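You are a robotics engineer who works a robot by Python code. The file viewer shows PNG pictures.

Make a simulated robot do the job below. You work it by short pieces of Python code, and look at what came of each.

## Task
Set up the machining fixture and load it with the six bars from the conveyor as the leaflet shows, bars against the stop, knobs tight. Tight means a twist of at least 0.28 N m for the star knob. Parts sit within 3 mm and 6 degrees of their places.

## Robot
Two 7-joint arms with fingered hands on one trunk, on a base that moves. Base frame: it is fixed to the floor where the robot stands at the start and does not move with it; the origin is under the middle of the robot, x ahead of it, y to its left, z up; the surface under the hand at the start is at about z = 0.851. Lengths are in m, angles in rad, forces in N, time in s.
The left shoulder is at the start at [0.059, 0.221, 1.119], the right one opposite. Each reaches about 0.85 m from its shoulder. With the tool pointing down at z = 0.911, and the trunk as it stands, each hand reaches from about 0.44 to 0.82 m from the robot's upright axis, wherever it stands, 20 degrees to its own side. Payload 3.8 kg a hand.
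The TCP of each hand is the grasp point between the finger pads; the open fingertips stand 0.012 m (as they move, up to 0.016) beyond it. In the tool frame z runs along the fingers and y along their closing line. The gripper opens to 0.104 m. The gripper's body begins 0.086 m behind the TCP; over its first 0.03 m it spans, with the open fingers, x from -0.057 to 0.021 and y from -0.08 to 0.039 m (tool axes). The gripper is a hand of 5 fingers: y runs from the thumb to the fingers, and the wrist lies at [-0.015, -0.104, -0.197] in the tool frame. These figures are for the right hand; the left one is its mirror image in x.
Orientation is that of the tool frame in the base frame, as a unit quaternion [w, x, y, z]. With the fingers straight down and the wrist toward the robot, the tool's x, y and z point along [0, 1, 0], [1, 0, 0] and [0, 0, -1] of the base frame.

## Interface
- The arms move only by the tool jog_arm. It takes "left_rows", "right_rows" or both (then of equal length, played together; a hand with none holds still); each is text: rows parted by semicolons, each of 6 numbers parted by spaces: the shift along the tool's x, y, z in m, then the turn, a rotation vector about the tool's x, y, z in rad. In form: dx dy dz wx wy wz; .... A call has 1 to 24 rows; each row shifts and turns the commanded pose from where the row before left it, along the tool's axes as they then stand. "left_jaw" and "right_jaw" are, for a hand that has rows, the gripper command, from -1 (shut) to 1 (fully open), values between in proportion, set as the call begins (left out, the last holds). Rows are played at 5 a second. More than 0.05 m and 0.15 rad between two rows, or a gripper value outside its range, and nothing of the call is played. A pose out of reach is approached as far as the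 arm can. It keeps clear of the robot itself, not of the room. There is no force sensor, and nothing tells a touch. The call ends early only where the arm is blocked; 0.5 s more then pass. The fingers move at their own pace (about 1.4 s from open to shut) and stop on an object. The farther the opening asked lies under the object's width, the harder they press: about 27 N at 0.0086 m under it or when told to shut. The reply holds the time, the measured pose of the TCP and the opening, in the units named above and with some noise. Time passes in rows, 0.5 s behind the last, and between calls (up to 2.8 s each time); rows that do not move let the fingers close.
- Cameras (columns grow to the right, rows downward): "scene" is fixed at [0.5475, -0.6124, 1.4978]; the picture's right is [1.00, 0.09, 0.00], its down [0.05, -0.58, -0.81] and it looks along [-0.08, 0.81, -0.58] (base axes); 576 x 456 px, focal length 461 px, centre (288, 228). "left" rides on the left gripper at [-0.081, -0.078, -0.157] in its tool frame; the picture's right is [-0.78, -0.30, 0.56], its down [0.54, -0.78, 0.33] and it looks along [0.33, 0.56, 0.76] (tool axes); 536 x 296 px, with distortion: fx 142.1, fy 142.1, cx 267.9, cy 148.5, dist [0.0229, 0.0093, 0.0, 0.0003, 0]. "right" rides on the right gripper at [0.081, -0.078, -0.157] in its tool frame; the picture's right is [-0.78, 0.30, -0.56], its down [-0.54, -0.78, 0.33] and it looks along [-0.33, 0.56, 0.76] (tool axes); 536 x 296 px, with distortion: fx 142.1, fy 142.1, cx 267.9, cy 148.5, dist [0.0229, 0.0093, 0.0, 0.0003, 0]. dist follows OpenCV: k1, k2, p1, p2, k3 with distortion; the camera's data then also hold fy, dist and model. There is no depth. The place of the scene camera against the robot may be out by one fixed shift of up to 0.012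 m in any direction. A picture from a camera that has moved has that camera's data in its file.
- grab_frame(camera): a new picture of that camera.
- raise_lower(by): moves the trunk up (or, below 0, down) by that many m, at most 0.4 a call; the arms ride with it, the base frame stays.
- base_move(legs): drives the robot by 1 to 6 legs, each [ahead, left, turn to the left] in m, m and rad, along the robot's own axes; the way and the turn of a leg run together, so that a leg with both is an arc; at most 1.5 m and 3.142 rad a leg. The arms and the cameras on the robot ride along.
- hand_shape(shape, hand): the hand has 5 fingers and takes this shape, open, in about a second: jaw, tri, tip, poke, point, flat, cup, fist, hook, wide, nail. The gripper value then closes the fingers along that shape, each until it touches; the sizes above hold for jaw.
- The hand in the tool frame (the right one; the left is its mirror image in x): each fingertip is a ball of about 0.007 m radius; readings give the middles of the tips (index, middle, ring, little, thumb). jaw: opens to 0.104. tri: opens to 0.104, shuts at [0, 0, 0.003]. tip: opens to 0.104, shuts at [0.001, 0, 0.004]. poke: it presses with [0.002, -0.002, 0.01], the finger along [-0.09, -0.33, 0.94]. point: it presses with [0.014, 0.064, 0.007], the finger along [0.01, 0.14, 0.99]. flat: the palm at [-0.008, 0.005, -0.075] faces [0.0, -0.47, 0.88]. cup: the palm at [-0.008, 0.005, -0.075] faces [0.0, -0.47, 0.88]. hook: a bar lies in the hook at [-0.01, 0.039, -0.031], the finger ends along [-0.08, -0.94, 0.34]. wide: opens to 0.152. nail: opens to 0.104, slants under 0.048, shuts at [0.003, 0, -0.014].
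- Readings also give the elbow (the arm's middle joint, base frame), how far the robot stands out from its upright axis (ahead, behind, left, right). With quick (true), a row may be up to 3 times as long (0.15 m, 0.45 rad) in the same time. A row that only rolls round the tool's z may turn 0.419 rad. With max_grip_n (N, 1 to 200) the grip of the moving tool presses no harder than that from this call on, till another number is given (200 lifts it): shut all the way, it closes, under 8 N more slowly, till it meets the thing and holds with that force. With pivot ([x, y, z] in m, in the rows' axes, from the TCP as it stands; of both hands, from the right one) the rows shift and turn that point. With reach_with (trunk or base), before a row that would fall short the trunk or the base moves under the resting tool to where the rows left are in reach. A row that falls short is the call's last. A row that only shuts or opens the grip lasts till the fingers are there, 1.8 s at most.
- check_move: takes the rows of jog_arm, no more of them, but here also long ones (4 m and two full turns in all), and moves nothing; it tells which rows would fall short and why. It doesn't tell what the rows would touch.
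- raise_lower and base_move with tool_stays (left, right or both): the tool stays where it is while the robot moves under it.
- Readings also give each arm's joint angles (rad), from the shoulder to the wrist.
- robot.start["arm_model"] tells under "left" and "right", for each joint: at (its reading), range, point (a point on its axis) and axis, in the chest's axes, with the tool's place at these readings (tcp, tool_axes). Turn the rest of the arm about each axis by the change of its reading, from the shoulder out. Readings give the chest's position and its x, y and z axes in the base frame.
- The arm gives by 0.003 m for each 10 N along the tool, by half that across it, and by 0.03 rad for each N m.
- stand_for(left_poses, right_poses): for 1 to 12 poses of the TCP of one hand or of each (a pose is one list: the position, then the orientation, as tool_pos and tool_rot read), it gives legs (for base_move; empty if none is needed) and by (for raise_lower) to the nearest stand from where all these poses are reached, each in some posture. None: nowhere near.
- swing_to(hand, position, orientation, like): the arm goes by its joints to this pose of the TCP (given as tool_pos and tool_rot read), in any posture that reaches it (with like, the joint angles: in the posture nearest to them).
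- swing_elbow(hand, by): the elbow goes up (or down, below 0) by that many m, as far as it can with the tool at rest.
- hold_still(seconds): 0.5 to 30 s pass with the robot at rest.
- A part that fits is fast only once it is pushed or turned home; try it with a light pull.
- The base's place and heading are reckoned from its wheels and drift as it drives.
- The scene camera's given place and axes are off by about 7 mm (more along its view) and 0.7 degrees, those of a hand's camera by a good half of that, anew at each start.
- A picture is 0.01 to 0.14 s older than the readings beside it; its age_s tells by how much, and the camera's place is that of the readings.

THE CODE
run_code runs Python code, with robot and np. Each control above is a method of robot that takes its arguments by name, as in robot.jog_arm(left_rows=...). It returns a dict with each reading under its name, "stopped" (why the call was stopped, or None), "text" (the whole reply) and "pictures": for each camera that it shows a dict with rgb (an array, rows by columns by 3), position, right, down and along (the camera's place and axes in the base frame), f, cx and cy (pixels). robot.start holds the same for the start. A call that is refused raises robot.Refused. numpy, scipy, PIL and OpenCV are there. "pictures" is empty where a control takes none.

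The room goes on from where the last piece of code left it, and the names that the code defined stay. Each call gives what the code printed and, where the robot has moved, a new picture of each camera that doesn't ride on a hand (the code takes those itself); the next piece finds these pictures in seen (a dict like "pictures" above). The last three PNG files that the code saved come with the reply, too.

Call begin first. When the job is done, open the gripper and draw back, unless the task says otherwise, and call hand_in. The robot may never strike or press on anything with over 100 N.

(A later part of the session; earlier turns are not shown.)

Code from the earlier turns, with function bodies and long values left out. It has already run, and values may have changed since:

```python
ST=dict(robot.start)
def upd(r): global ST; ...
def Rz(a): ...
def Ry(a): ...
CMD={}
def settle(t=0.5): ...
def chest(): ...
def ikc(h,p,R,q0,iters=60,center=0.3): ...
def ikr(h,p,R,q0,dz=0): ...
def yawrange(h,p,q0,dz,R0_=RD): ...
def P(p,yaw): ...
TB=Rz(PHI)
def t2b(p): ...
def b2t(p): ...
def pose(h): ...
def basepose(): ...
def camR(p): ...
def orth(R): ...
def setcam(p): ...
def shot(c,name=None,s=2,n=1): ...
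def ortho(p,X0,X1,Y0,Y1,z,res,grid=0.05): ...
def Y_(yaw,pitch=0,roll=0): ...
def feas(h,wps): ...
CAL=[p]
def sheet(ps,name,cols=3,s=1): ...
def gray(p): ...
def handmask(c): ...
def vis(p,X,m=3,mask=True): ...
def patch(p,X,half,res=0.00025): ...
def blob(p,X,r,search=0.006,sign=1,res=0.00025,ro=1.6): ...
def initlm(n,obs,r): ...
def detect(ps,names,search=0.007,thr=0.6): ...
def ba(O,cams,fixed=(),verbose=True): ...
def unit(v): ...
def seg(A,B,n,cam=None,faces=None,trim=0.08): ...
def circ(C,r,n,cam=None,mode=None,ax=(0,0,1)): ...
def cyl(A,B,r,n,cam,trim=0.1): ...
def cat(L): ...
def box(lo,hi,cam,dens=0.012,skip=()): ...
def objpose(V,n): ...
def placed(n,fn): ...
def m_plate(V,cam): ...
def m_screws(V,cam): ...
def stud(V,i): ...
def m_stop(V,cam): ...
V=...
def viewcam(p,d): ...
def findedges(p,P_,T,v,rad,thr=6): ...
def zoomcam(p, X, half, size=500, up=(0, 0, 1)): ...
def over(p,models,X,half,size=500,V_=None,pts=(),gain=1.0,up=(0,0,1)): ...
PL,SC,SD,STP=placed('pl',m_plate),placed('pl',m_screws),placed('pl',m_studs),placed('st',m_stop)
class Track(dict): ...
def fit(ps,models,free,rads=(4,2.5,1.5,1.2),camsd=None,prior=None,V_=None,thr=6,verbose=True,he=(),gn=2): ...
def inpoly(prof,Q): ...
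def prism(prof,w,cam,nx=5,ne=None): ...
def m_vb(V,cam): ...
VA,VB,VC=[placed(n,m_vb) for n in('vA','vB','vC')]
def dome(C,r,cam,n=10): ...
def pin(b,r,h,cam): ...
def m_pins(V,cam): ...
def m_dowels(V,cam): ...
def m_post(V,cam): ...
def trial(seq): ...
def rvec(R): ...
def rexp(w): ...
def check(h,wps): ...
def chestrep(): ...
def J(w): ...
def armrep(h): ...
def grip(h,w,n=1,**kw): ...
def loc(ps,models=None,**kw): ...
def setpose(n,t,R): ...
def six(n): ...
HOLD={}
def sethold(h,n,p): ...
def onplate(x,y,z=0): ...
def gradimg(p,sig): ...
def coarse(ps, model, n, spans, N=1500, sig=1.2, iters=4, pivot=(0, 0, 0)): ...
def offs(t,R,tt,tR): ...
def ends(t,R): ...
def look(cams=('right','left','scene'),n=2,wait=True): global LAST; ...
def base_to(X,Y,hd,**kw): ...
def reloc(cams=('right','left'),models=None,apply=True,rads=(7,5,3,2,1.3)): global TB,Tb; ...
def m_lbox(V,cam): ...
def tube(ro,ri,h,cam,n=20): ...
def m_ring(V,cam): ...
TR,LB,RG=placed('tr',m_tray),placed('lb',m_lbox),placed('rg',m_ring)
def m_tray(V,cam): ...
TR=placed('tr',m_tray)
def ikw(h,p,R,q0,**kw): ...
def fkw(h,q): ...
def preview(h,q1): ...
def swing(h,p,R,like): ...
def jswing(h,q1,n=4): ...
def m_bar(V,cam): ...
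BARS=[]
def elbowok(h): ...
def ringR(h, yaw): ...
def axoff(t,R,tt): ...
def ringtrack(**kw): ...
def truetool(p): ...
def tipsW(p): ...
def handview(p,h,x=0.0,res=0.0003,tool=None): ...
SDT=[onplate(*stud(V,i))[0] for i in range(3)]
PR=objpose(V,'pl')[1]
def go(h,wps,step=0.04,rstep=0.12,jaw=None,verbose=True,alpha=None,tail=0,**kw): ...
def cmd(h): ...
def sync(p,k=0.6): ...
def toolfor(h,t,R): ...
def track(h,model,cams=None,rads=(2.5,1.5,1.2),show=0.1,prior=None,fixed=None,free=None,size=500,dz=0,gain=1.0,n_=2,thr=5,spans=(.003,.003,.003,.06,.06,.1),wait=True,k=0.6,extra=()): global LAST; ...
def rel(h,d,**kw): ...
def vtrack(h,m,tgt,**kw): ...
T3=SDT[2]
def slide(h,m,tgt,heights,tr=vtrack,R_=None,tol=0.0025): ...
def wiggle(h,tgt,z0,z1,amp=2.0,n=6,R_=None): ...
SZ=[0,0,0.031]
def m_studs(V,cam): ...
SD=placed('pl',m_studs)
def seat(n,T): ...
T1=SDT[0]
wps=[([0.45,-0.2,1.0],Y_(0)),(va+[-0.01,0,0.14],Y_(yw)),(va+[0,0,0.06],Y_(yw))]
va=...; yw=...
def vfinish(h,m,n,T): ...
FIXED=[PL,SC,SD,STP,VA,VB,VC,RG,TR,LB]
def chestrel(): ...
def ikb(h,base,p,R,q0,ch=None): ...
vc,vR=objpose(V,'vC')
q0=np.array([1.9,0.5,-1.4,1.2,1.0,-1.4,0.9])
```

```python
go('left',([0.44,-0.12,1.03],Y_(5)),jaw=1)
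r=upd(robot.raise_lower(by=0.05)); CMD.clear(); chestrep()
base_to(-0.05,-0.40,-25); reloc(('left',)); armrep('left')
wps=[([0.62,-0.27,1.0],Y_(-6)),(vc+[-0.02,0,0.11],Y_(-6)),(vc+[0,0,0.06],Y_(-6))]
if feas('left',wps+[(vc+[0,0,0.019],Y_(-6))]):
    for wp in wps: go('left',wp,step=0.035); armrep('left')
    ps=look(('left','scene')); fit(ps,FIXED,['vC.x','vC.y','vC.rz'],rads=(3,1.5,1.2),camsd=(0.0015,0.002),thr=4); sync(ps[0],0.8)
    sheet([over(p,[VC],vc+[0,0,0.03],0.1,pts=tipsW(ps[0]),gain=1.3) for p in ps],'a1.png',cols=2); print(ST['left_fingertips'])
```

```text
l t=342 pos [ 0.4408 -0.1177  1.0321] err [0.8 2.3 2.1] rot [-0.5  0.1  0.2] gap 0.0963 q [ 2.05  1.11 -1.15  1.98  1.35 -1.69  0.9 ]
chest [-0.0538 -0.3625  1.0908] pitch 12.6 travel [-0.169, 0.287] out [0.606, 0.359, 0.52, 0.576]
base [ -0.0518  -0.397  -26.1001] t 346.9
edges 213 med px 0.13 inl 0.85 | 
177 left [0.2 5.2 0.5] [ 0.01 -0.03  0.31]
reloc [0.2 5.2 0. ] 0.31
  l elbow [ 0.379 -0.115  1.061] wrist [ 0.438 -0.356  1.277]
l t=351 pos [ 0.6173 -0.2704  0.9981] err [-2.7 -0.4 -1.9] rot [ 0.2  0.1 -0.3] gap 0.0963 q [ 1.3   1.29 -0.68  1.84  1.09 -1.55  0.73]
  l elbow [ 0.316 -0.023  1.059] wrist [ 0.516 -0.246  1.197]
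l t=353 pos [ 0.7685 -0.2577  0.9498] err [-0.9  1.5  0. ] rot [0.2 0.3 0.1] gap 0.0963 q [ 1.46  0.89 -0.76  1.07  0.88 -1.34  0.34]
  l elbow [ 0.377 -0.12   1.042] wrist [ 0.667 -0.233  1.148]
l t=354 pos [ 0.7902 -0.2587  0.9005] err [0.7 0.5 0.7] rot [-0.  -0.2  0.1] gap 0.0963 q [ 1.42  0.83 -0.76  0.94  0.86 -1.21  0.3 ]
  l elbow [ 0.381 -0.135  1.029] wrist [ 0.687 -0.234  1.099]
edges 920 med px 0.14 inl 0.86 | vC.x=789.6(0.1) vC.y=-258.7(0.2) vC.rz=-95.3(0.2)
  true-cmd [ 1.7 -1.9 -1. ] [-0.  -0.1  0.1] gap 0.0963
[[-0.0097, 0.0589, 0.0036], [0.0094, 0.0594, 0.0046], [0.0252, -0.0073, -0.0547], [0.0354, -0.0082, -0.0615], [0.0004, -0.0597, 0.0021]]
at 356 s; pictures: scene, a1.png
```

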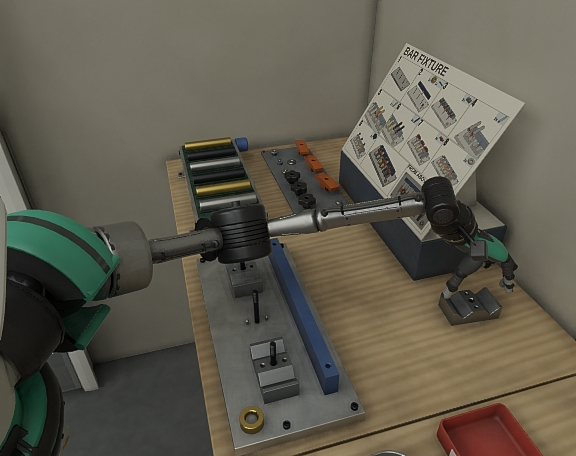

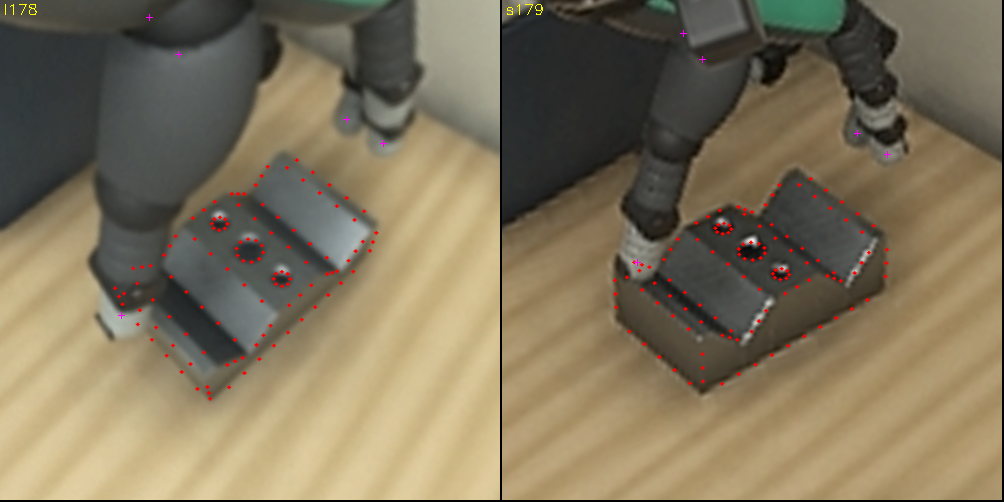

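```python
def elbow(h,by):
    r=upd(robot.swing_elbow(hand=h,by=by)); armrep(h); return r
elbow('left',0.05); ps=look(('left',)); fit(ps,FIXED,[],rads=(3,1.5),camsd=(0.0015,0.002),thr=4,verbose=False); sync(ps[0],1.0)
vc,vR=objpose(V,'vC'); vc[2]=0.841; yw=np.degrees(V['vC.rz'])+90
go('left',(vc+[0,0,0.021],Y_(yw)),step=0.008); armrep('left')
grip('left',0.0,n=1); 
FIXED=[PL,SC,SD,STP,VA,VB,RG,TR,LB]
t,R=cmd('left'); HOLD['left']=('vC',R.T@(vc-t),R.T@vR)
rel('left',[0,0,0.015],step=0.005)
t_,R=track('left',VC,show=0.1,dz=0.02,gain=1.3,spans=(.003,.003,.008,.08,.08,.08)); print(ST['left_fingertips'])
```

```text
l elbow [ 0.38  -0.118  1.076] wrist [ 0.687 -0.234  1.098]
  true-cmd [ 0.7 -0.6 -0.3] [-0. -0.  0.] gap 0.0963
l t=362 pos [ 0.7898 -0.2586  0.8641] err [0.2 0.1 2.1] rot [-0.1 -0.1  0. ] gap 0.0963 q [ 1.65  0.94 -1.39  0.96  1.2  -0.98  0.44]
  l elbow [ 0.378 -0.115  1.063] wrist [ 0.685 -0.232  1.062]
 grip 0.0875 [[-0.009, 0.0539, 0.0023], [0.0094, 0.0535, 0.0042], [0.025, -0.0068, -0.0566], [0.0366, -0.0075, -0.0638], [-0.0004, -0.0528, 0.0026]]
l t=365 pos [ 0.7898 -0.258   0.8794] err [0.2 0.7 2.4] rot [0. 0. 0.] gap 0.0886 q [ 1.67  0.95 -1.37  0.97  1.2  -1.02  0.44]
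edges 903 med px 0.13 inl 0.86 | vC.x=792.6(0.6) vC.y=-258.5(0.6) vC.z=853.6(0.7) vC.rx=-0.2(0.4) vC.ry=-1.0(0.5) vC.rz=-95.3(0.3)
  hold [-0.7  2.5 24.6] [-0.7 -0.9 90. ]
  true-cmd [0.7 1.  1.2] [ 0.   0.1 -0. ] gap 0.0886
[[-0.009, 0.0539, 0.0023], [0.0084, 0.0536, 0.0043], [0.0252, -0.0051, -0.0649], [0.0374, -0.0051, -0.0717], [0.0004, -0.0509, 0.0023]]
at 366 s; pictures: scene, a0.png
```

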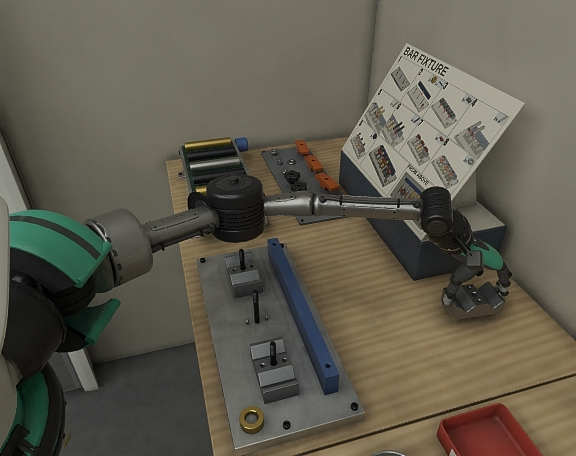

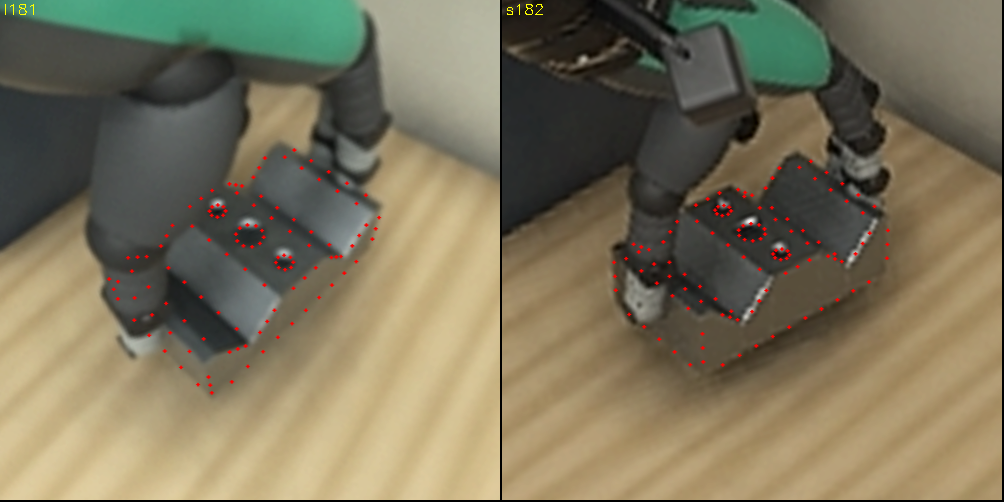

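```python
NP=np.array([0.61,-0.26,0.841])
wps=[toolfor('left',[0.66,-0.27,0.855],Rz(-115)),toolfor('left',NP+[0,0,0.012],Rz(-172))]
if feas('left',wps):
    for wp in wps: go('left',wp,step=0.025,rstep=0.1); armrep('left')
    t_,R=track('left',VC,show=0.1,dz=0.02,gain=1.3,spans=(.003,.003,.008,.08,.08,.08))
    go('left',toolfor('left',NP+[0,0,-0.002],Rz(-172)),step=0.004)
    grip('left',0.104); rel('left',[0,0,0.06],step=0.015)
    ps=look(('left','scene')); setpose('vC',NP,Rz(-172)); fit(ps,FIXED+[VC],['vC.x','vC.y','vC.rz'],rads=(4,3,1.5,1.2),camsd=(0.0015,0.002),thr=4); sync(ps[0],0.8)
    sheet([over(p,[VC],NP+[0,0,0.03],0.1,pts=tipsW(ps[0]),gain=1.3) for p in ps],'a0.png',cols=2)
```

```text
l t=368 pos [ 0.6586 -0.2691  0.8789] err [ 0.8 -0.4 -0.7] rot [-0.1  0.   0.3] gap 0.0887 q [ 1.61  1.38 -1.38  1.69  1.29 -0.98  0.39]
  l elbow [ 0.306 -0.009  1.072] wrist [ 0.566 -0.212  1.076]
l t=370 pos [ 0.6078 -0.2585  0.8786] err [-2.1 -1.   1. ] rot [-0.2 -0.2 -0.2] gap 0.0897 q [ 1.55  1.39 -1.31  1.48  2.05 -1.19 -1.  ]
  l elbow [ 0.305 -0.008  1.071] wrist [ 0.602 -0.149  1.078]
edges 1026 med px 0.15 inl 0.85 | vC.x=606.7(0.2) vC.y=-259.4(0.2) vC.z=855.5(0.2) vC.rx=-0.4(0.4) vC.ry=-0.4(0.4) vC.rz=-172.7(0.2)
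  hold [-0.8  1.8 24.9] [-0.4 -1.6 90.6]
  true-cmd [-3.   0.   2.8] [-0.2  0.1 -0.1] gap 0.0897
l t=372 pos [ 0.6087 -0.2569  0.8644] err [-1.2  0.9  0.5] rot [ 0.3 -0.1 -0.1] gap 0.0897 q [ 1.52  1.39 -1.32  1.48  2.05 -1.15 -1.02]
 grip 0.0974 [[-0.0098, 0.0591, 0.0029], [0.0079, 0.0592, 0.0041], [0.025, -0.007, -0.0559], [0.0348, -0.0085, -0.0622], [-0.0003, -0.0591, 0.0016]]
l t=379 pos [ 0.6089 -0.2559  0.9246] err [-1.   1.9  0.7] rot [ 0.2 -0.3 -0.1] gap 0.0956 q [ 1.65  1.38 -1.3   1.46  2.04 -1.27 -0.95]
edges 1163 med px 0.14 inl 0.84 | vC.x=608.0(0.1) vC.y=-259.6(0.1) vC.rz=-171.7(0.2)
  true-cmd [-0.8  0.8  0.5] [ 0.2 -0.  -0.2] gap 0.0955
at 381 s; pictures: scene, a0.png
```

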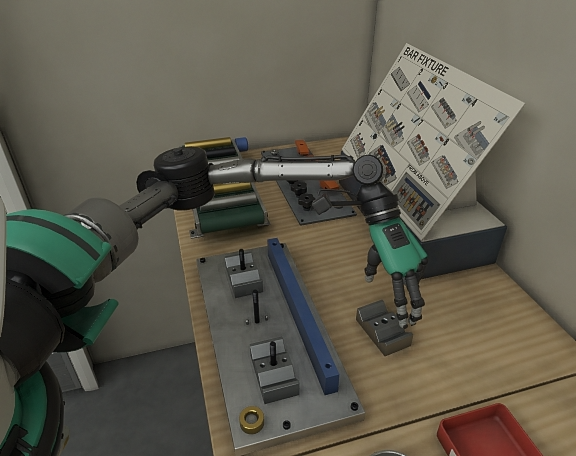

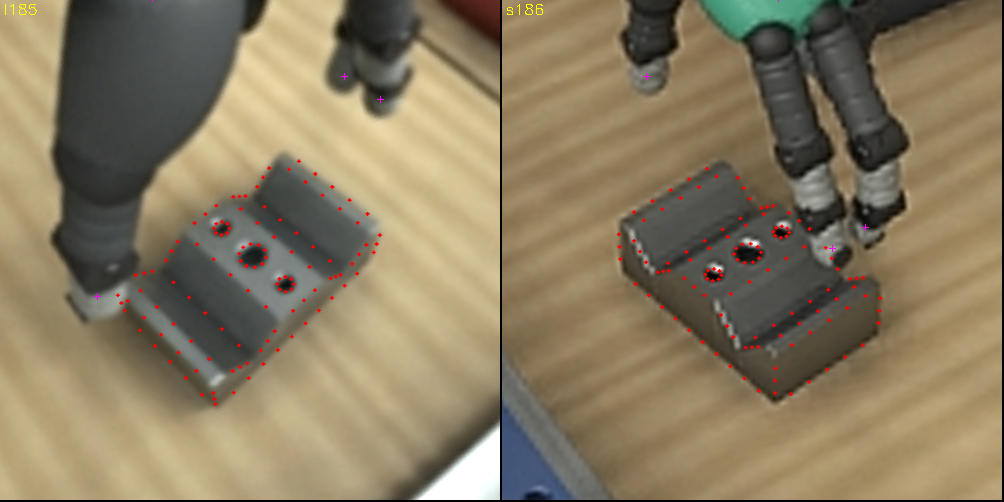

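```python
V['vC.rz']+=np.pi; FIXED=[PL,SC,SD,STP,VA,VB,VC,RG,TR,LB]
go('left',([0.57,-0.28,1.03],Y_(-25)),jaw=J(0.068))
base_to(-0.09,-0.36,0); reloc(('left',)); armrep('left')
va,vR=objpose(V,'vC'); yw=np.degrees(V['vC.rz']); T2=SDT[1]
wps=[(va+[-0.02,0,0.15],Y_(yw)),(va+[0,0,0.06],Y_(yw))]
if feas('left',wps+[(va+[0,0,0.018],Y_(yw)),(T2+[0,0,0.12],Y_(0)),(T2+[0,0,0.02],Y_(0))]):
    go('left',wps,step=0.035,jaw=J(0.068)); armrep('left')
    ps=look(('left','scene')); fit(ps,FIXED,['vC.x','vC.y','vC.rz'],rads=(3,1.5,1.2),camsd=(0.0015,0.002),thr=4); sync(ps[0],0.8)
    va,vR=objpose(V,'vC'); yw=np.degrees(V['vC.rz'])
    go('left',(va+[0,0,0.018],Y_(yw)),step=0.012,jaw=J(0.066)); armrep('left')
    grip('left',0.0)
    FIXED=[PL,SC,SD,STP,VA,VB,RG,TR,LB]
    t,R=cmd('left'); HOLD['left']=('vC',R.T@(va-t),R.T@vR)
    rel('left',[0,0,0.02],step=0.007)
    t_,R=track('left',VC,show=0.08,dz=0.02,gain=1.3,spans=(.003,.003,.005,.08,.08,.08))
    assert t_[2]>0.852
    go('left',[toolfor('left',[va[0]-0.02,va[1],0.958],PR),toolfor('left',T2+[0,0,0.092],PR)],step=0.03); armrep('left')
    t_,R=vtrack('left',VC,T2)
    go('left',toolfor('left',T2+[0,0,0.080],PR),step=0.006)
    t_,R=vtrack('left',VC,T2)
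```

```text
l t=385 pos [ 0.5704 -0.2818  1.0311] err [ 0.4 -1.8  1.1] rot [ 0.1 -0.3  0.5] gap 0.069 q [ 1.79  1.47 -1.15  1.95  1.42 -1.4   0.5 ]
base [-0.0878 -0.3627  0.5613] t 388.1
edges 486 med px 0.13 inl 0.85 | 
187 left [ 4.  -4.  -0.2] [ 0.03 -0.07 -0.6 ]
reloc [ 4. -4.  0.] -0.6
  l elbow [0.038 0.15  1.098] wrist [0.314 0.028 1.23 ]
l t=392 pos [ 0.6071 -0.2587  0.8997] err [-0.9  0.9 -1.3] rot [-0.2  0.1 -0.2] gap 0.069 q [ 1.7   0.44 -1.39  1.27  0.92 -1.31  1.  ]
  l elbow [ 0.256 -0.041  1.065] wrist [ 0.501 -0.259  1.098]
edges 992 med px 0.13 inl 0.87 | vC.x=608.0(0.1) vC.y=-259.7(0.1) vC.rz=8.3(0.2)
  true-cmd [-3.1 -0.7  0.1] [-0.2  0.2  0.1] gap 0.069
l t=394 pos [ 0.6103 -0.2572  0.8619] err [2.3 2.5 2.9] rot [ 0.2 -0.4 -0.3] gap 0.0662 q [ 1.64  0.44 -1.43  1.25  0.87 -1.24  1.03]
  l elbow [ 0.256 -0.041  1.051] wrist [ 0.504 -0.258  1.057]
 grip 0.0448 [[-0.0082, 0.0298, 0.0035], [0.0078, 0.0302, 0.0042], [0.0249, -0.0068, -0.0598], [0.0359, -0.0078, -0.0658], [0.0001, -0.0333, 0.0035]]
l t=398 pos [ 0.6095 -0.2599  0.8787] err [ 1.5 -0.1 -0.3] rot [ 0.2 -0.4 -0.1] gap 0.0419 q [ 1.66  0.44 -1.41  1.26  0.89 -1.27  1.02]
edges 941 med px 0.15 inl 0.85 | vC.x=606.0(0.5) vC.y=-263.4(0.7) vC.z=864.0(0.8) vC.rx=1.7(0.5) vC.ry=3.0(0.6) vC.rz=8.4(0.4)
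  hold [-1.7 -3.2 17.1] [ 3.4  1.5 -0.1]
  true-cmd [ 0.9 -1.6  2.1] [ 0.3 -0.3  0. ] gap 0.0419
l t=401 pos [ 0.3938 -0.1839  0.973 ] err [2.2 1.6 0.9] rot [-0.2  0.2 -0. ] gap 0.0416 q [ 1.72  1.17 -1.23  2.3   1.12 -1.46  1.12]
  l elbow [0.123 0.119 1.086] wrist [ 0.28  -0.16   1.163]
edges 1195 med px 0.16 inl 0.86 | vC.x=393.2(0.3) vC.y=-184.2(0.2) vC.z=951.5(0.2) vC.rx=-0.7(0.2) vC.ry=-3.6(0.5) vC.rz=0.5(0.3)
  hold [-2.1 -1.7 21.2] [-0.4  1.  -0.7]
  true-cmd [1.3 3.4 0.2] [-0.   0.1 -0. ] gap 0.0416
OFFSET mm [ 3.9  3.5 88.7] deg [-0.69 -3.64  0.64]
l t=403 pos [ 0.391  -0.1859  0.9641] err [-0.2 -0.7  0.2] rot [ 0.  -0.  -0.1] gap 0.0416 q [ 1.72  1.13 -1.24  2.26  1.16 -1.49  1.09]
edges 1189 med px 0.16 inl 0.85 | vC.x=389.4(0.3) vC.y=-186.7(0.2) vC.z=942.6(0.2) vC.rx=0.2(0.2) vC.ry=-0.3(0.5) vC.rz=-1.1(0.3)
  hold [-1.5 -1.3 21.5] [-0.6  0.9  0.2]
  true-cmd [-0.4  0.4  0.1] [ 0.2 -0.1  0. ] gap 0.0416
OFFSET mm [ 0.   1.  79.8] deg [ 0.17 -0.28 -0.92]
at 403 s; pictures: scene, a0.png
```

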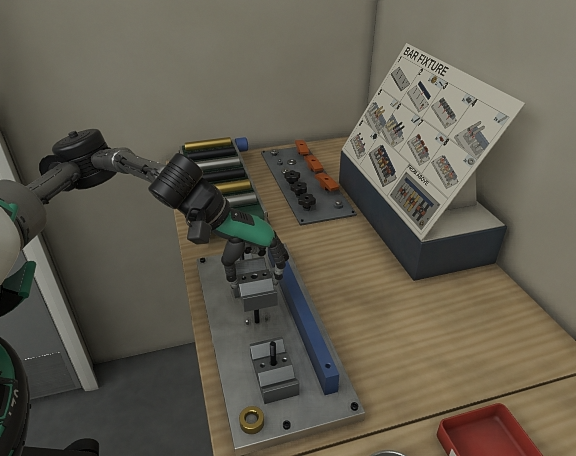

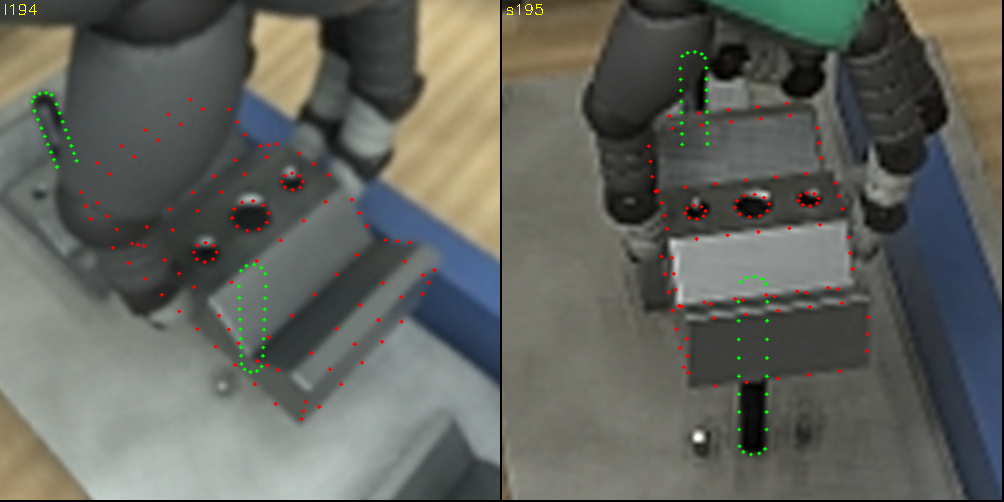

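```python
go('left',toolfor('left',T2+[0,0,0.0785],PR),step=0.006)
t_,R=vtrack('left',VC,T2)
import io,contextlib
def quiet(f,*a,keep=('OFFSET','STUCK','!!','STOP'),**k):
    b=io.StringIO()
    try:
        with contextlib.redirect_stdout(b): r=f(*a,**k)
    finally:
        print('\n'.join(l for l in b.getvalue().split('\n') if any(x in l for x in keep)))
    return r
print(quiet(vfinish,'left',VC,'vC',T2))
```

```text
l t=404 pos [ 0.3908 -0.1844  0.9633] err [-0.1  1.4  0.5] rot [ 0.1 -0.2 -0.3] gap 0.0416 q [ 1.72  1.12 -1.24  2.27  1.15 -1.5   1.11]
edges 1187 med px 0.17 inl 0.84 | vC.x=389.3(0.3) vC.y=-187.1(0.2) vC.z=941.3(0.2) vC.rx=0.0(0.3) vC.ry=-0.1(0.5) vC.rz=-0.5(0.3)
  hold [-1.5 -1.2 21.7] [-0.5  0.8  0.4]
  true-cmd [-0.3  0.4  0.2] [ 0.2 -0.2 -0.2] gap 0.0416
OFFSET mm [-0.1  0.5 78.5] deg [ 0.04 -0.1  -0.33]
OFFSET mm [-0.1 -0.3 69. ] deg [ 0.94  0.25 -0.32]
OFFSET mm [-0.6 -0.4 57.1] deg [-0.14 -1.1  -0.26]
OFFSET mm [-0.2 -0.4 33.5] deg [0.76 0.03 0.34]
OFFSET mm [ 0.7 -1.4 13.6] deg [-0.74 -1.3  -2.13]
OFFSET mm [ 0.8 -0.5  1.8] deg [-1.43 -0.16 -1.4 ]
OFFSET mm [0.1 0.  1. ] deg [-0.67  0.34 -0.04]
OFFSET mm [-0.5  0.2  0.7] deg [ 0.48 -0.08  1.49]
True
at 419 s; pictures: scene, a0.png
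```

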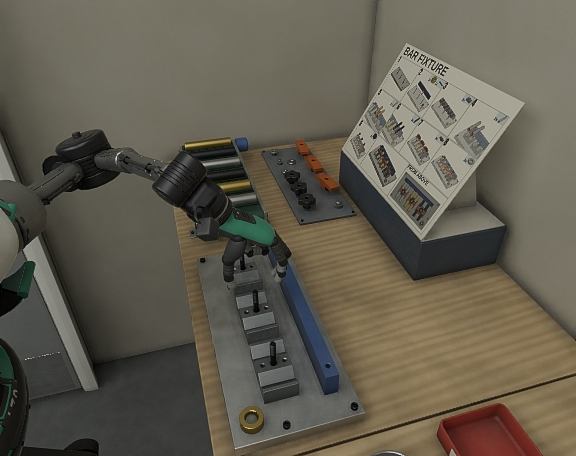

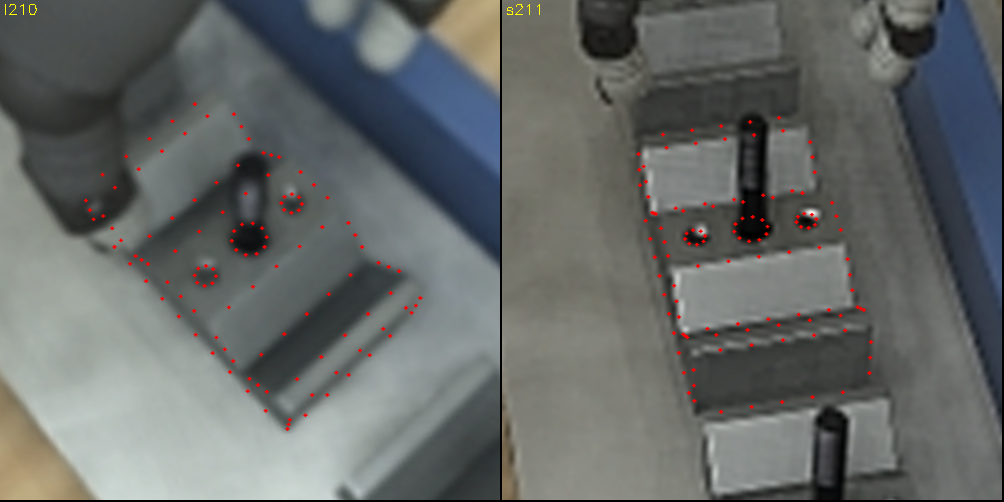

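```python
seat('vC',T2); SZ[1]=0.031; FIXED=[PL,SC,SD,STP,VA,VB,VC,RG,TR,LB]
go('left',([0.42,-0.12,1.03],Y_(0)))
q0=np.array([1.9,0.9,-1.3,1.9,1.2,-1.5,0.9])
def survey(h,base,pts,q0=q0):
    for nm,p,R in pts:
        q,e,m,el=ikb(h,base,p,R,q0); print(base,nm,q.round(2),'err %.3f'%e,'marg %.2f'%m.min(),el.round(2))
survey('left',(-0.10,-0.13,0),[('pick%.2f+'%y,[0.4,y,0.927],Y_(90)) for y in(0.137,0.264,0.457)]+[('pick%.2f-'%y,[0.4,y,0.927],Y_(-90)) for y in(0.137,0.264)]+[('put%.2f-'%y,[0.365,y,0.9],Y_(-90)) for y in(-0.095,-0.215,-0.335)]+[('put%.2f+'%y,[0.365,y,0.9],Y_(90)) for y in(-0.04,)])
survey('left',(-0.10,-0.40,0),[('put%.2f+'%y,[0.365,y,0.9],Y_(90)) for y in(-0.04,-0.16,-0.28)])
survey('left',(-0.10,-0.55,0),[('put%.2f+'%y,[0.365,y,0.9],Y_(90)) for y in(-0.04,-0.16,-0.28)])
```

```text
l t=420 pos [ 0.421  -0.1192  1.0325] err [1.  0.8 2.5] rot [-0.1  0.1 -0.2] gap 0.0644 q [ 1.78  1.18 -1.12  2.07  1.3  -1.54  0.83]
(-0.1, -0.13, 0) pick0.14+ [ 2.27  0.78 -2.04  1.85  1.49 -1.91  2.49] err 0.000 marg 0.10 [0.17 0.28 1.18]
(-0.1, -0.13, 0) pick0.26+ [ 2.06  1.14 -1.79  1.84  1.16 -1.97  2.15] err 0.000 marg 0.04 [0.11 0.35 1.12]
(-0.1, -0.13, 0) pick0.46+ [ 1.77  1.36 -1.45  1.51  0.91 -1.75  1.62] err 0.000 marg 0.26 [0.06 0.37 1.09]
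(-0.1, -0.13, 0) pick0.14- [ 1.57  1.16 -1.19  1.61  2.07 -1.47 -1.11] err 0.000 marg 0.54 [0.11 0.35 1.07]
(-0.1, -0.13, 0) pick0.26- [ 1.62  1.24 -1.23  1.32  2.12 -1.66 -1.42] err 0.000 marg 0.35 [0.09 0.36 1.07]
(-0.1, -0.13, 0) put-0.10- [ 1.56  0.77 -1.27  1.86  1.78 -1.19 -0.55] err 0.000 marg 0.66 [0.19 0.28 1.04]
(-0.1, -0.13, 0) put-0.21- [ 1.61  0.42 -1.33  1.68  1.65 -1.14 -0.37] err 0.000 marg 0.82 [0.24 0.18 1.04]
(-0.1, -0.13, 0) put-0.34- [ 1.66  0.03 -1.38  1.34  1.6  -1.1  -0.32] err 0.000 marg 0.43 [0.26 0.07 1.05]
(-0.1, -0.13, 0) put-0.04+ [ 2.3   0.24 -2.09  1.73  1.85 -1.78  2.84] err 0.000 marg 0.16 [0.23 0.14 1.22]
(-0.1, -0.4, 0) put-0.04+ [ 2.04  1.16 -1.82  2.01  1.2  -1.98  2.32] err 0.000 marg 0.03 [0.11 0.08 1.11]
(-0.1, -0.4, 0) put-0.16+ [ 2.25  0.77 -2.06  1.98  1.53 -1.88  2.66] err 0.000 marg 0.12 [0.18 0.01 1.18]
(-0.1, -0.4, 0) put-0.28+ [ 2.3   0.34 -2.1   1.79  1.8  -1.78  2.82] err 0.000 marg 0.18 [ 0.22 -0.1   1.21]
(-0.1, -0.55, 0) put-0.04+ [ 1.72  1.43 -1.47  1.84  0.96 -1.84  1.88] err 0.000 marg 0.16 [ 0.04 -0.04  1.08]
(-0.1, -0.55, 0) put-0.16+ [ 1.96  1.24 -1.73  2.    1.13 -1.98  2.22] err 0.000 marg 0.03 [ 0.09 -0.06  1.1 ]
(-0.1, -0.55, 0) put-0.28+ [ 2.22  0.87 -2.02  2.    1.45 -1.92  2.59] err 0.000 marg 0.09 [ 0.16 -0.12  1.16]
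at 420 s; pictures: scene
```

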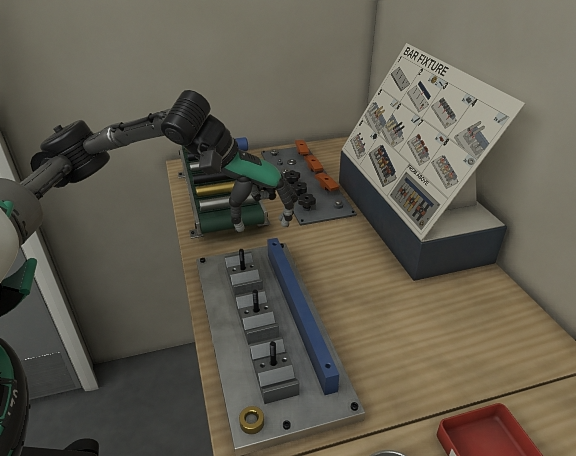

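```python
go('left',([0.42,-0.15,1.04],Y_(-45)),jaw=J(0.04))
base_to(-0.10,-0.13,0); reloc(('left',)); armrep('left'); armrep('right')
wp=([0.385,0.137,1.0],Y_(-90))
if feas('left',[wp,([0.385,0.137,0.927],Y_(-90))]): go('left',wp); armrep('left')
ps=look(('left','scene'),n=3)
for i in range(6): setpose('b%d'%i,np.array([0.402,0.137+0.064*i,0.923]),np.eye(3))
fit(ps,FIXED+BARS[:3],[n+k for n in('b0','b1','b2') for k in('.x','.y','.rz')],rads=(3,1.5,1.2),camsd=(0.0015,0.002),thr=4); sync(ps[0],0.8)
sheet([over(p,BARS,[0.4,0.19,0.925],0.12,pts=tipsW(ps[0]),gain=1.6) for p in ps]+[over(CAL[5],[],[0.44,0.14,0.92],0.05,gain=2.5)],'a0.png',cols=3)
```

```text
l t=422 pos [ 0.4208 -0.1502  1.0411] err [ 0.8 -0.2  1.1] rot [-0.2  0.1 -0.1] gap 0.04 q [ 1.74  1.15 -1.06  1.88  1.72 -1.37 -0.03]
base [-0.1053 -0.1281  0.4233] t 425.4
edges 663 med px 0.18 inl 0.83 | 
212 left [-0.6  0.9 -0.1] [-0.07  0.04  0.  ]
reloc [-0.6  0.9  0. ] 0.0
  l elbow [0.109 0.352 1.093] wrist [0.343 0.172 1.239]
  r elbow [-0.041 -0.638  1.124] wrist [ 0.207 -0.568  1.329]
l t=428 pos [0.3837 0.1362 0.9974] err [-1.3 -0.8 -2.6] rot [-0.1  0.  -0.2] gap 0.04 q [ 1.58  1.12 -0.99  1.62  2.07 -1.64 -0.98]
  l elbow [0.115 0.348 1.071] wrist [0.401 0.241 1.196]
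edges 1537 med px 0.16 inl 0.82 | b0.x=401.5(0.2) b0.y=137.6(0.3) b0.rz=-0.9(0.4) b1.x=401.7(0.2) b1.y=202.1(0.2) b1.rz=-0.1(0.2) b2.x=401.7(0.3) b2.y=265.4(0.3) b2.rz=0.6(0.2)
  true-cmd [ 0.6  0.7 -0.1] [0.1 0.1 0.1] gap 0.04
at 428 s; pictures: scene, a0.png
```

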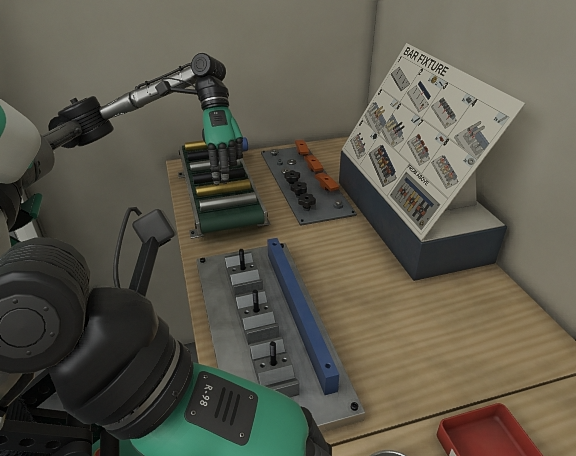

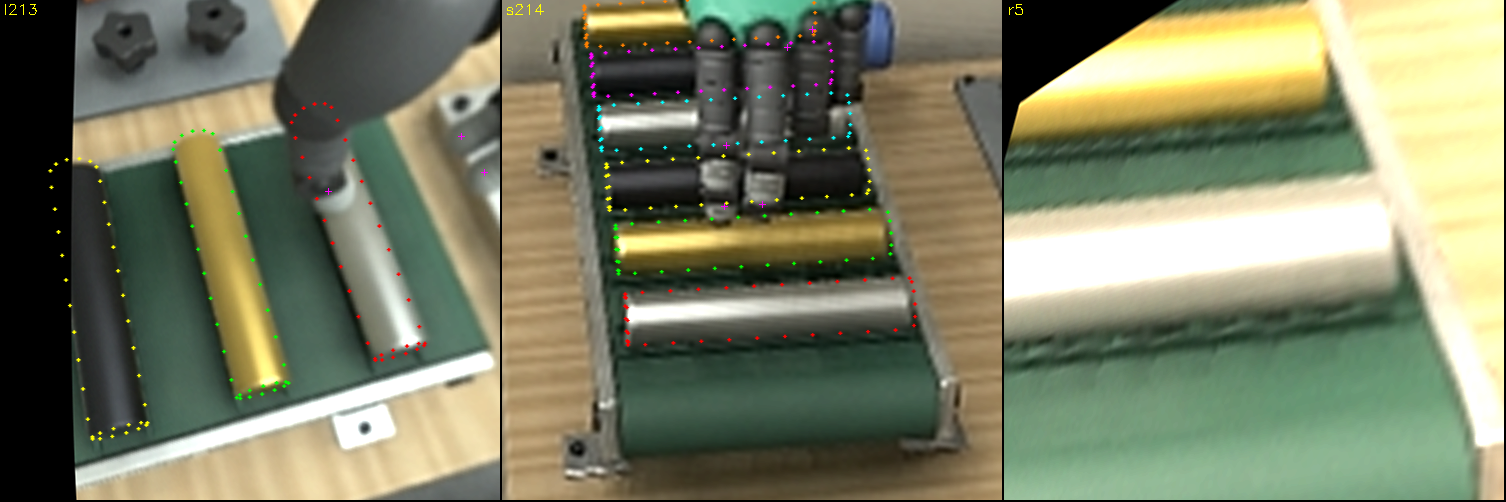

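```python
def barpick(i,yaw,off,fixed):
    n='b%d'%i; b,bR=objpose(V,n); b[2]=0.923; yw=yaw
    G=b+[off,0,0.0035]
    go('left',[(G+[0,0,0.03],Y_(yw)),(G,Y_(yw))],step=0.012,jaw=J(0.038)); armrep('left')
    grip('left',0.0,n=1); grip('left',0.0,n=3)
    t,R=cmd('left'); HOLD['left']=(n,R.T@(b-t),R.T@bR)
    rel('left',[0,0,0.02],step=0.005)
    return btrack(i,fixed=fixed)
def btrack(i,**kw):
    n='b%d'%i; kw.setdefault('spans',(.003,.003,.005,0,.15,.08))
    t_,R=track('left',BARS[i],show=0.09,gain=1.4,free=[n+k for k in('.x','.y','.z','.ry','.rz')],thr=4,**kw); print('BAR',t_,'axis deg',np.degrees(R[1:,0]*np.sign(R[0,0])).round(1)); return t_,R
t_,R=barpick(0,-90,-0.016,FIXED+BARS[1:4])
settle(1.0); t_,R=btrack(0,fixed=FIXED+BARS[1:4]); print(ST['left_fingertips'])
```

```text
l t=430 pos [0.3866 0.1368 0.9275] err [ 1.1 -0.8  1. ] rot [0.  0.1 0. ] gap 0.0387 q [ 1.46  1.17 -1.05  1.68  2.04 -1.49 -1.07]
  l elbow [0.1   0.355 1.056] wrist [0.4   0.24  1.126]
 grip 0.0206 [[-0.0078, 0.0155, 0.0038], [0.0088, 0.0147, 0.0031], [0.0252, -0.0073, -0.0559], [0.0356, -0.0079, -0.0624], [-0.0002, -0.0198, 0.0029]]
 grip 0.0163 [[-0.0087, 0.0142, 0.0034], [0.0064, 0.0135, 0.0028], [0.0253, -0.0071, -0.0628], [0.0359, -0.0086, -0.0686], [-0.0012, -0.0193, 0.0035]]
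l t=433 pos [0.3871 0.1373 0.9488] err [1.2 0.  1.9] rot [-0.1  0.1  0. ] gap 0.0069 q [ 1.49  1.15 -1.03  1.66  2.05 -1.54 -1.04]
edges 1475 med px 0.15 inl 0.84 | b0.x=398.6(0.3) b0.y=143.2(0.4) b0.z=936.9(0.4) b0.ry=-4.2(0.5) b0.rz=0.9(0.5)
  hold [11.9 -5.8 10.7] [ -3.2   3.7 -90.7]
  true-cmd [0.9 0.1 0.8] [-0.1  0.1  0.1] gap 0.0
BAR [0.3986 0.1432 0.9369] axis deg [0.9 4.2]
edges 1501 med px 0.15 inl 0.84 | b0.x=391.5(0.2) b0.y=141.7(0.3) b0.z=932.4(0.3) b0.ry=-0.0(0.4) b0.rz=-0.6(0.4)
  hold [ 4.7 -4.3 15.2] [  0.    0.3 -89.3]
  true-cmd [0.4 0.1 0.3] [-0.   0.1  0. ] gap 0.0
BAR [0.3915 0.1417 0.9324] axis deg [-0.6  0. ]
[[-0.007, 0.0062, 0.0055], [0.0084, -0.0021, 0.0011], [0.0258, -0.0035, -0.0642], [0.0376, -0.0058, -0.0698], [-0.0014, 0.0019, 0.0016]]
at 437 s; pictures: scene, a0.png
```

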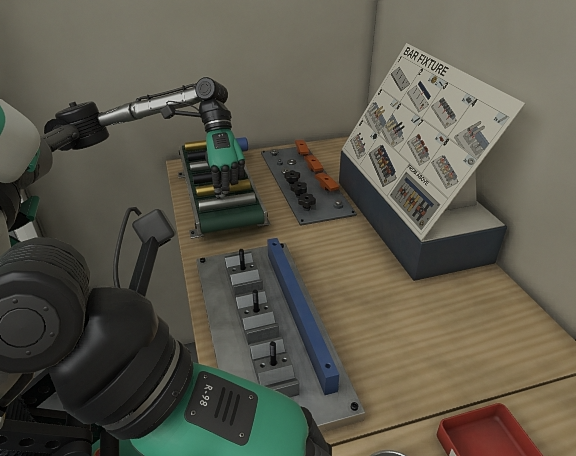

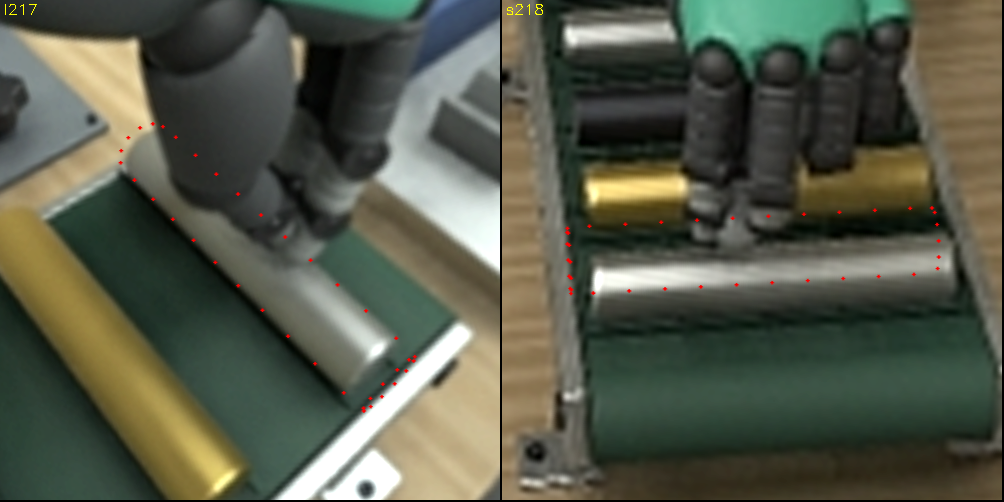

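```python
rel('left',[0,0,0.02],jaw=J(0.038),step=0.01,tail=3)
def barlook(i,others=(),show=True):
    n='b%d'%i; ps=look(('left','scene'),n=3); V[n+'.z']=0.923; V[n+'.rx']=V[n+'.ry']=0
    fit(ps,FIXED+[BARS[j] for j in others]+[BARS[i]],[n+k for k in('.x','.y','.rz')],rads=(3,2,1.5,1.2),camsd=(0.0015,0.002),thr=4); sync(ps[0],0.8)
    if show: sheet([over(p,[BARS[i]],objpose(V,n)[0],0.09,pts=tipsW(ps[0]),gain=1.5) for p in ps],'a1.png',cols=2)
setpose('b0',np.array([0.4015,0.1376,0.923]),np.eye(3)); barlook(0,(1,2))
def barpick(i,yaw,off,fixed,depth=0.0035):
    n='b%d'%i; b,bR=objpose(V,n); b[2]=0.923
    G=b+[off,0,0.004-depth]
    go('left',[(G+[0,0,0.025],Y_(yaw)),(G,Y_(yaw))],step=0.01,jaw=J(0.036))
    grip('left',0.0,n=1); grip('left',0.0,n=3)
    t,R=cmd('left'); HOLD['left']=(n,R.T@(b-t),R.T@bR)
    rel('left',[0,0,0.008],step=0.003,tail=3); print(ST['left_fingertips'])
    return btrack(i,fixed=fixed)
t_,R=barpick(0,-90,-0.002,FIXED+BARS[1:4])
settle(2.0); t_,R=btrack(0,fixed=FIXED+BARS[1:4]); print(ST['left_fingertips'])
```

```text
l t=438 pos [0.3876 0.1382 0.9669] err [ 0.9  0.8 -0.7] rot [ 0.1 -0.  -0. ] gap 0.0365 q [ 1.52  1.14 -1.01  1.65  2.06 -1.58 -1.02]
edges 1497 med px 0.15 inl 0.84 | b0.x=399.4(0.2) b0.y=137.8(0.3) b0.rz=-1.0(0.4)
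  true-cmd [-0.7  1.6 -0.8] [ 0.  -0.1  0. ] gap 0.0372
l t=440 pos [0.3984 0.1365 0.9232] err [ 1.  -1.3 -0.3] rot [-0.2 -0.2 -0.1] gap 0.0358 q [ 1.48  1.14 -1.08  1.62  2.03 -1.49 -1.09]
 grip 0.0174 [[-0.0079, 0.0148, 0.0035], [0.0115, 0.0146, 0.003], [0.0249, -0.0071, -0.0611], [0.0365, -0.0077, -0.0655], [0.0, -0.018, 0.0029]]
 grip 0.0167 [[-0.0079, 0.0148, 0.0035], [0.0099, 0.0147, 0.0034], [0.025, -0.0051, -0.0655], [0.0378, -0.0048, -0.0696], [0.0, -0.018, 0.0029]]
l t=444 pos [0.3965 0.137  0.9331] err [-1.  -0.8  1.6] rot [-0.2 -0.2 -0.1] gap 0.0161 q [ 1.5   1.14 -1.07  1.63  2.04 -1.51 -1.08]
[[-0.0094, 0.0147, 0.0038], [0.0097, 0.0159, 0.0037], [0.025, -0.0051, -0.0655], [0.0378, -0.0048, -0.0696], [0.0007, -0.0179, 0.0036]]
edges 1475 med px 0.16 inl 0.83 | b0.x=391.4(0.2) b0.y=137.8(0.3) b0.z=933.4(0.3) b0.ry=-1.2(0.4) b0.rz=-3.0(0.5)
  hold [-5.7 -0.8  0.4] [ -0.9   0.7 -86.9]
  true-cmd [-0.4 -0.8  2.3] [-0.1 -0.2  0.1] gap 0.0161
BAR [0.3914 0.1378 0.9334] axis deg [-3.   1.2]
edges 1476 med px 0.15 inl 0.83 | b0.x=391.4(0.2) b0.y=137.8(0.3) b0.z=933.3(0.3) b0.ry=-1.6(0.4) b0.rz=-2.9(0.5)
  hold [-5.7 -0.7  0.5] [ -1.2   1.  -87. ]
  true-cmd [-0.1 -0.3  0.9] [-0.  -0.1  0.1] gap 0.0161
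BAR [0.3914 0.1378 0.9333] axis deg [-2.9  1.6]
[[-0.0094, 0.0147, 0.0038], [0.009, 0.0151, 0.0039], [0.025, -0.0051, -0.0655], [0.0378, -0.0048, -0.0696], [0.0007, -0.0179, 0.0036]]
at 448 s; pictures: scene, a1.png, a0.png
```

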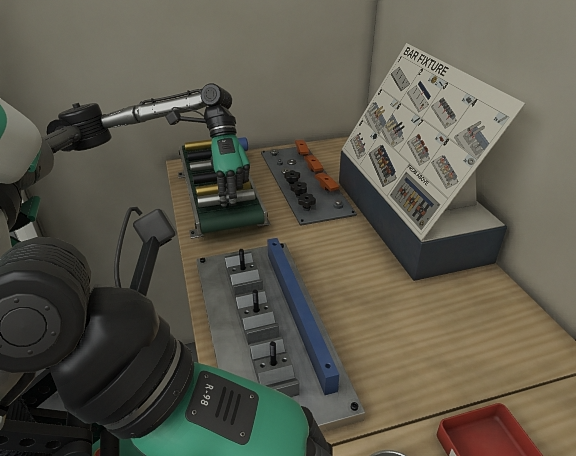

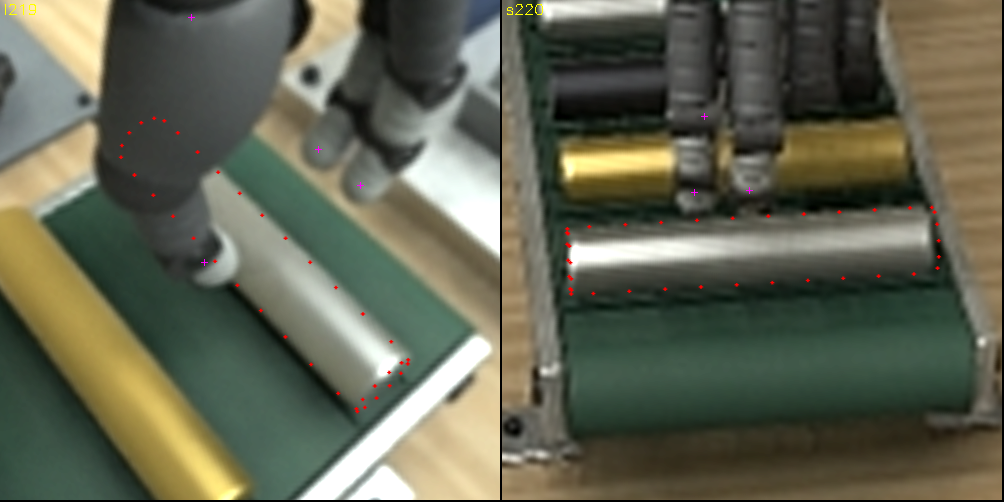

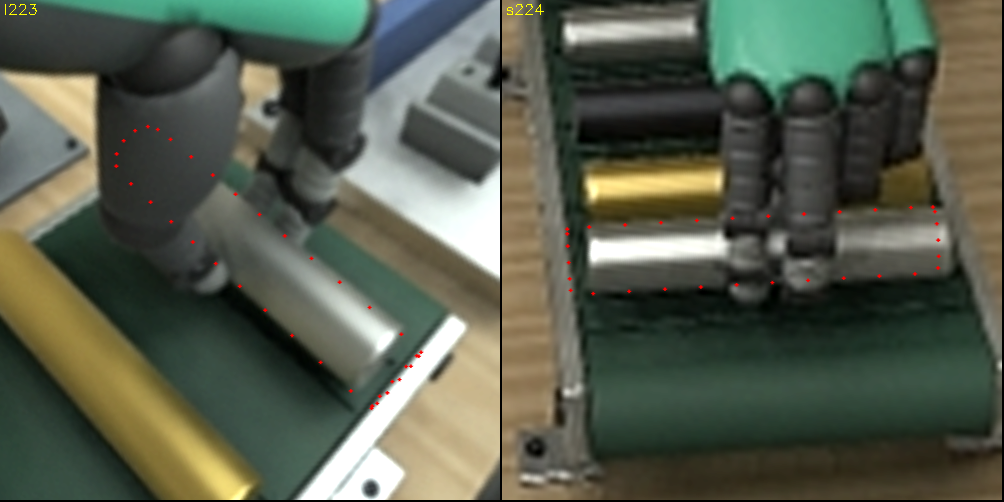

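```python
V['bln']=0.130
n,tr,Rr=HOLD['left']; HOLD['left']=(n,np.array([0.0015,tr[1],tr[2]]),Rr)
def barR(h,yaw):
    # rotation that lays the bar's axis along the plate's x, with the hand upright near this yaw
    n,tr,Rr=HOLD[h]; Ro=Y_(yaw)@Rr; a=Ro[:,0]; tgt=PR[:,0]*np.sign(a[0]); ax=np.cross(a,tgt); s_=np.linalg.norm(ax)
    return (rexp(ax/s_*np.arcsin(s_)) if s_>1e-6 else np.eye(3))@Ro
def groove(k,side,x=0.0): return onplate(V['sx']+x,stud(V,k)[1]+side*0.027,0.0315)[0]
GT=groove(0,-1,-0.020); print(GT)
p,R=cmd('left')
go('left',[(p+[0,0,0.055],R),toolfor('left',GT+[0,0,0.085],barR('left',-90))],step=0.025); armrep('left')
go('left',toolfor('left',GT+[0,0,0.06],barR('left',-90)),step=0.015)
t_,R=btrack(0,spans=(.008,.003,.005,0,.1,.08),extra=[SD]); print((t_-GT)*1e3)
```

```text
[ 0.3697 -0.0945  0.8943]
l t=451 pos [ 0.3681 -0.0942  0.9771] err [-0.1  1.1 -2.8] rot [ 0.1 -0.2 -0.2] gap 0.0161 q [ 1.66  0.7  -1.16  1.79  1.84 -1.34 -0.44]
  l elbow [0.206 0.265 1.064] wrist [0.383 0.009 1.173]
l t=452 pos [ 0.3677 -0.0951  0.9542] err [-0.6  0.2 -0.7] rot [ 0.1 -0.2 -0.3] gap 0.0161 q [ 1.62  0.71 -1.18  1.82  1.81 -1.3  -0.45]
edges 1193 med px 0.16 inl 0.84 | b0.x=367.6(0.2) b0.y=-97.0(0.3) b0.z=951.5(0.3) b0.ry=3.8(0.4) b0.rz=0.2(0.4)
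  hold [0.1 1.4 2.5] [  2.   -2.  -87.6]
  true-cmd [-0.7 -0.3 -0.9] [ 0.  -0.2 -0.2] gap 0.016
BAR [ 0.3676 -0.097   0.9515] axis deg [ 0.2 -3.8]
[-2.1025 -2.471  57.1723]
at 452 s; pictures: scene, a0.png
```

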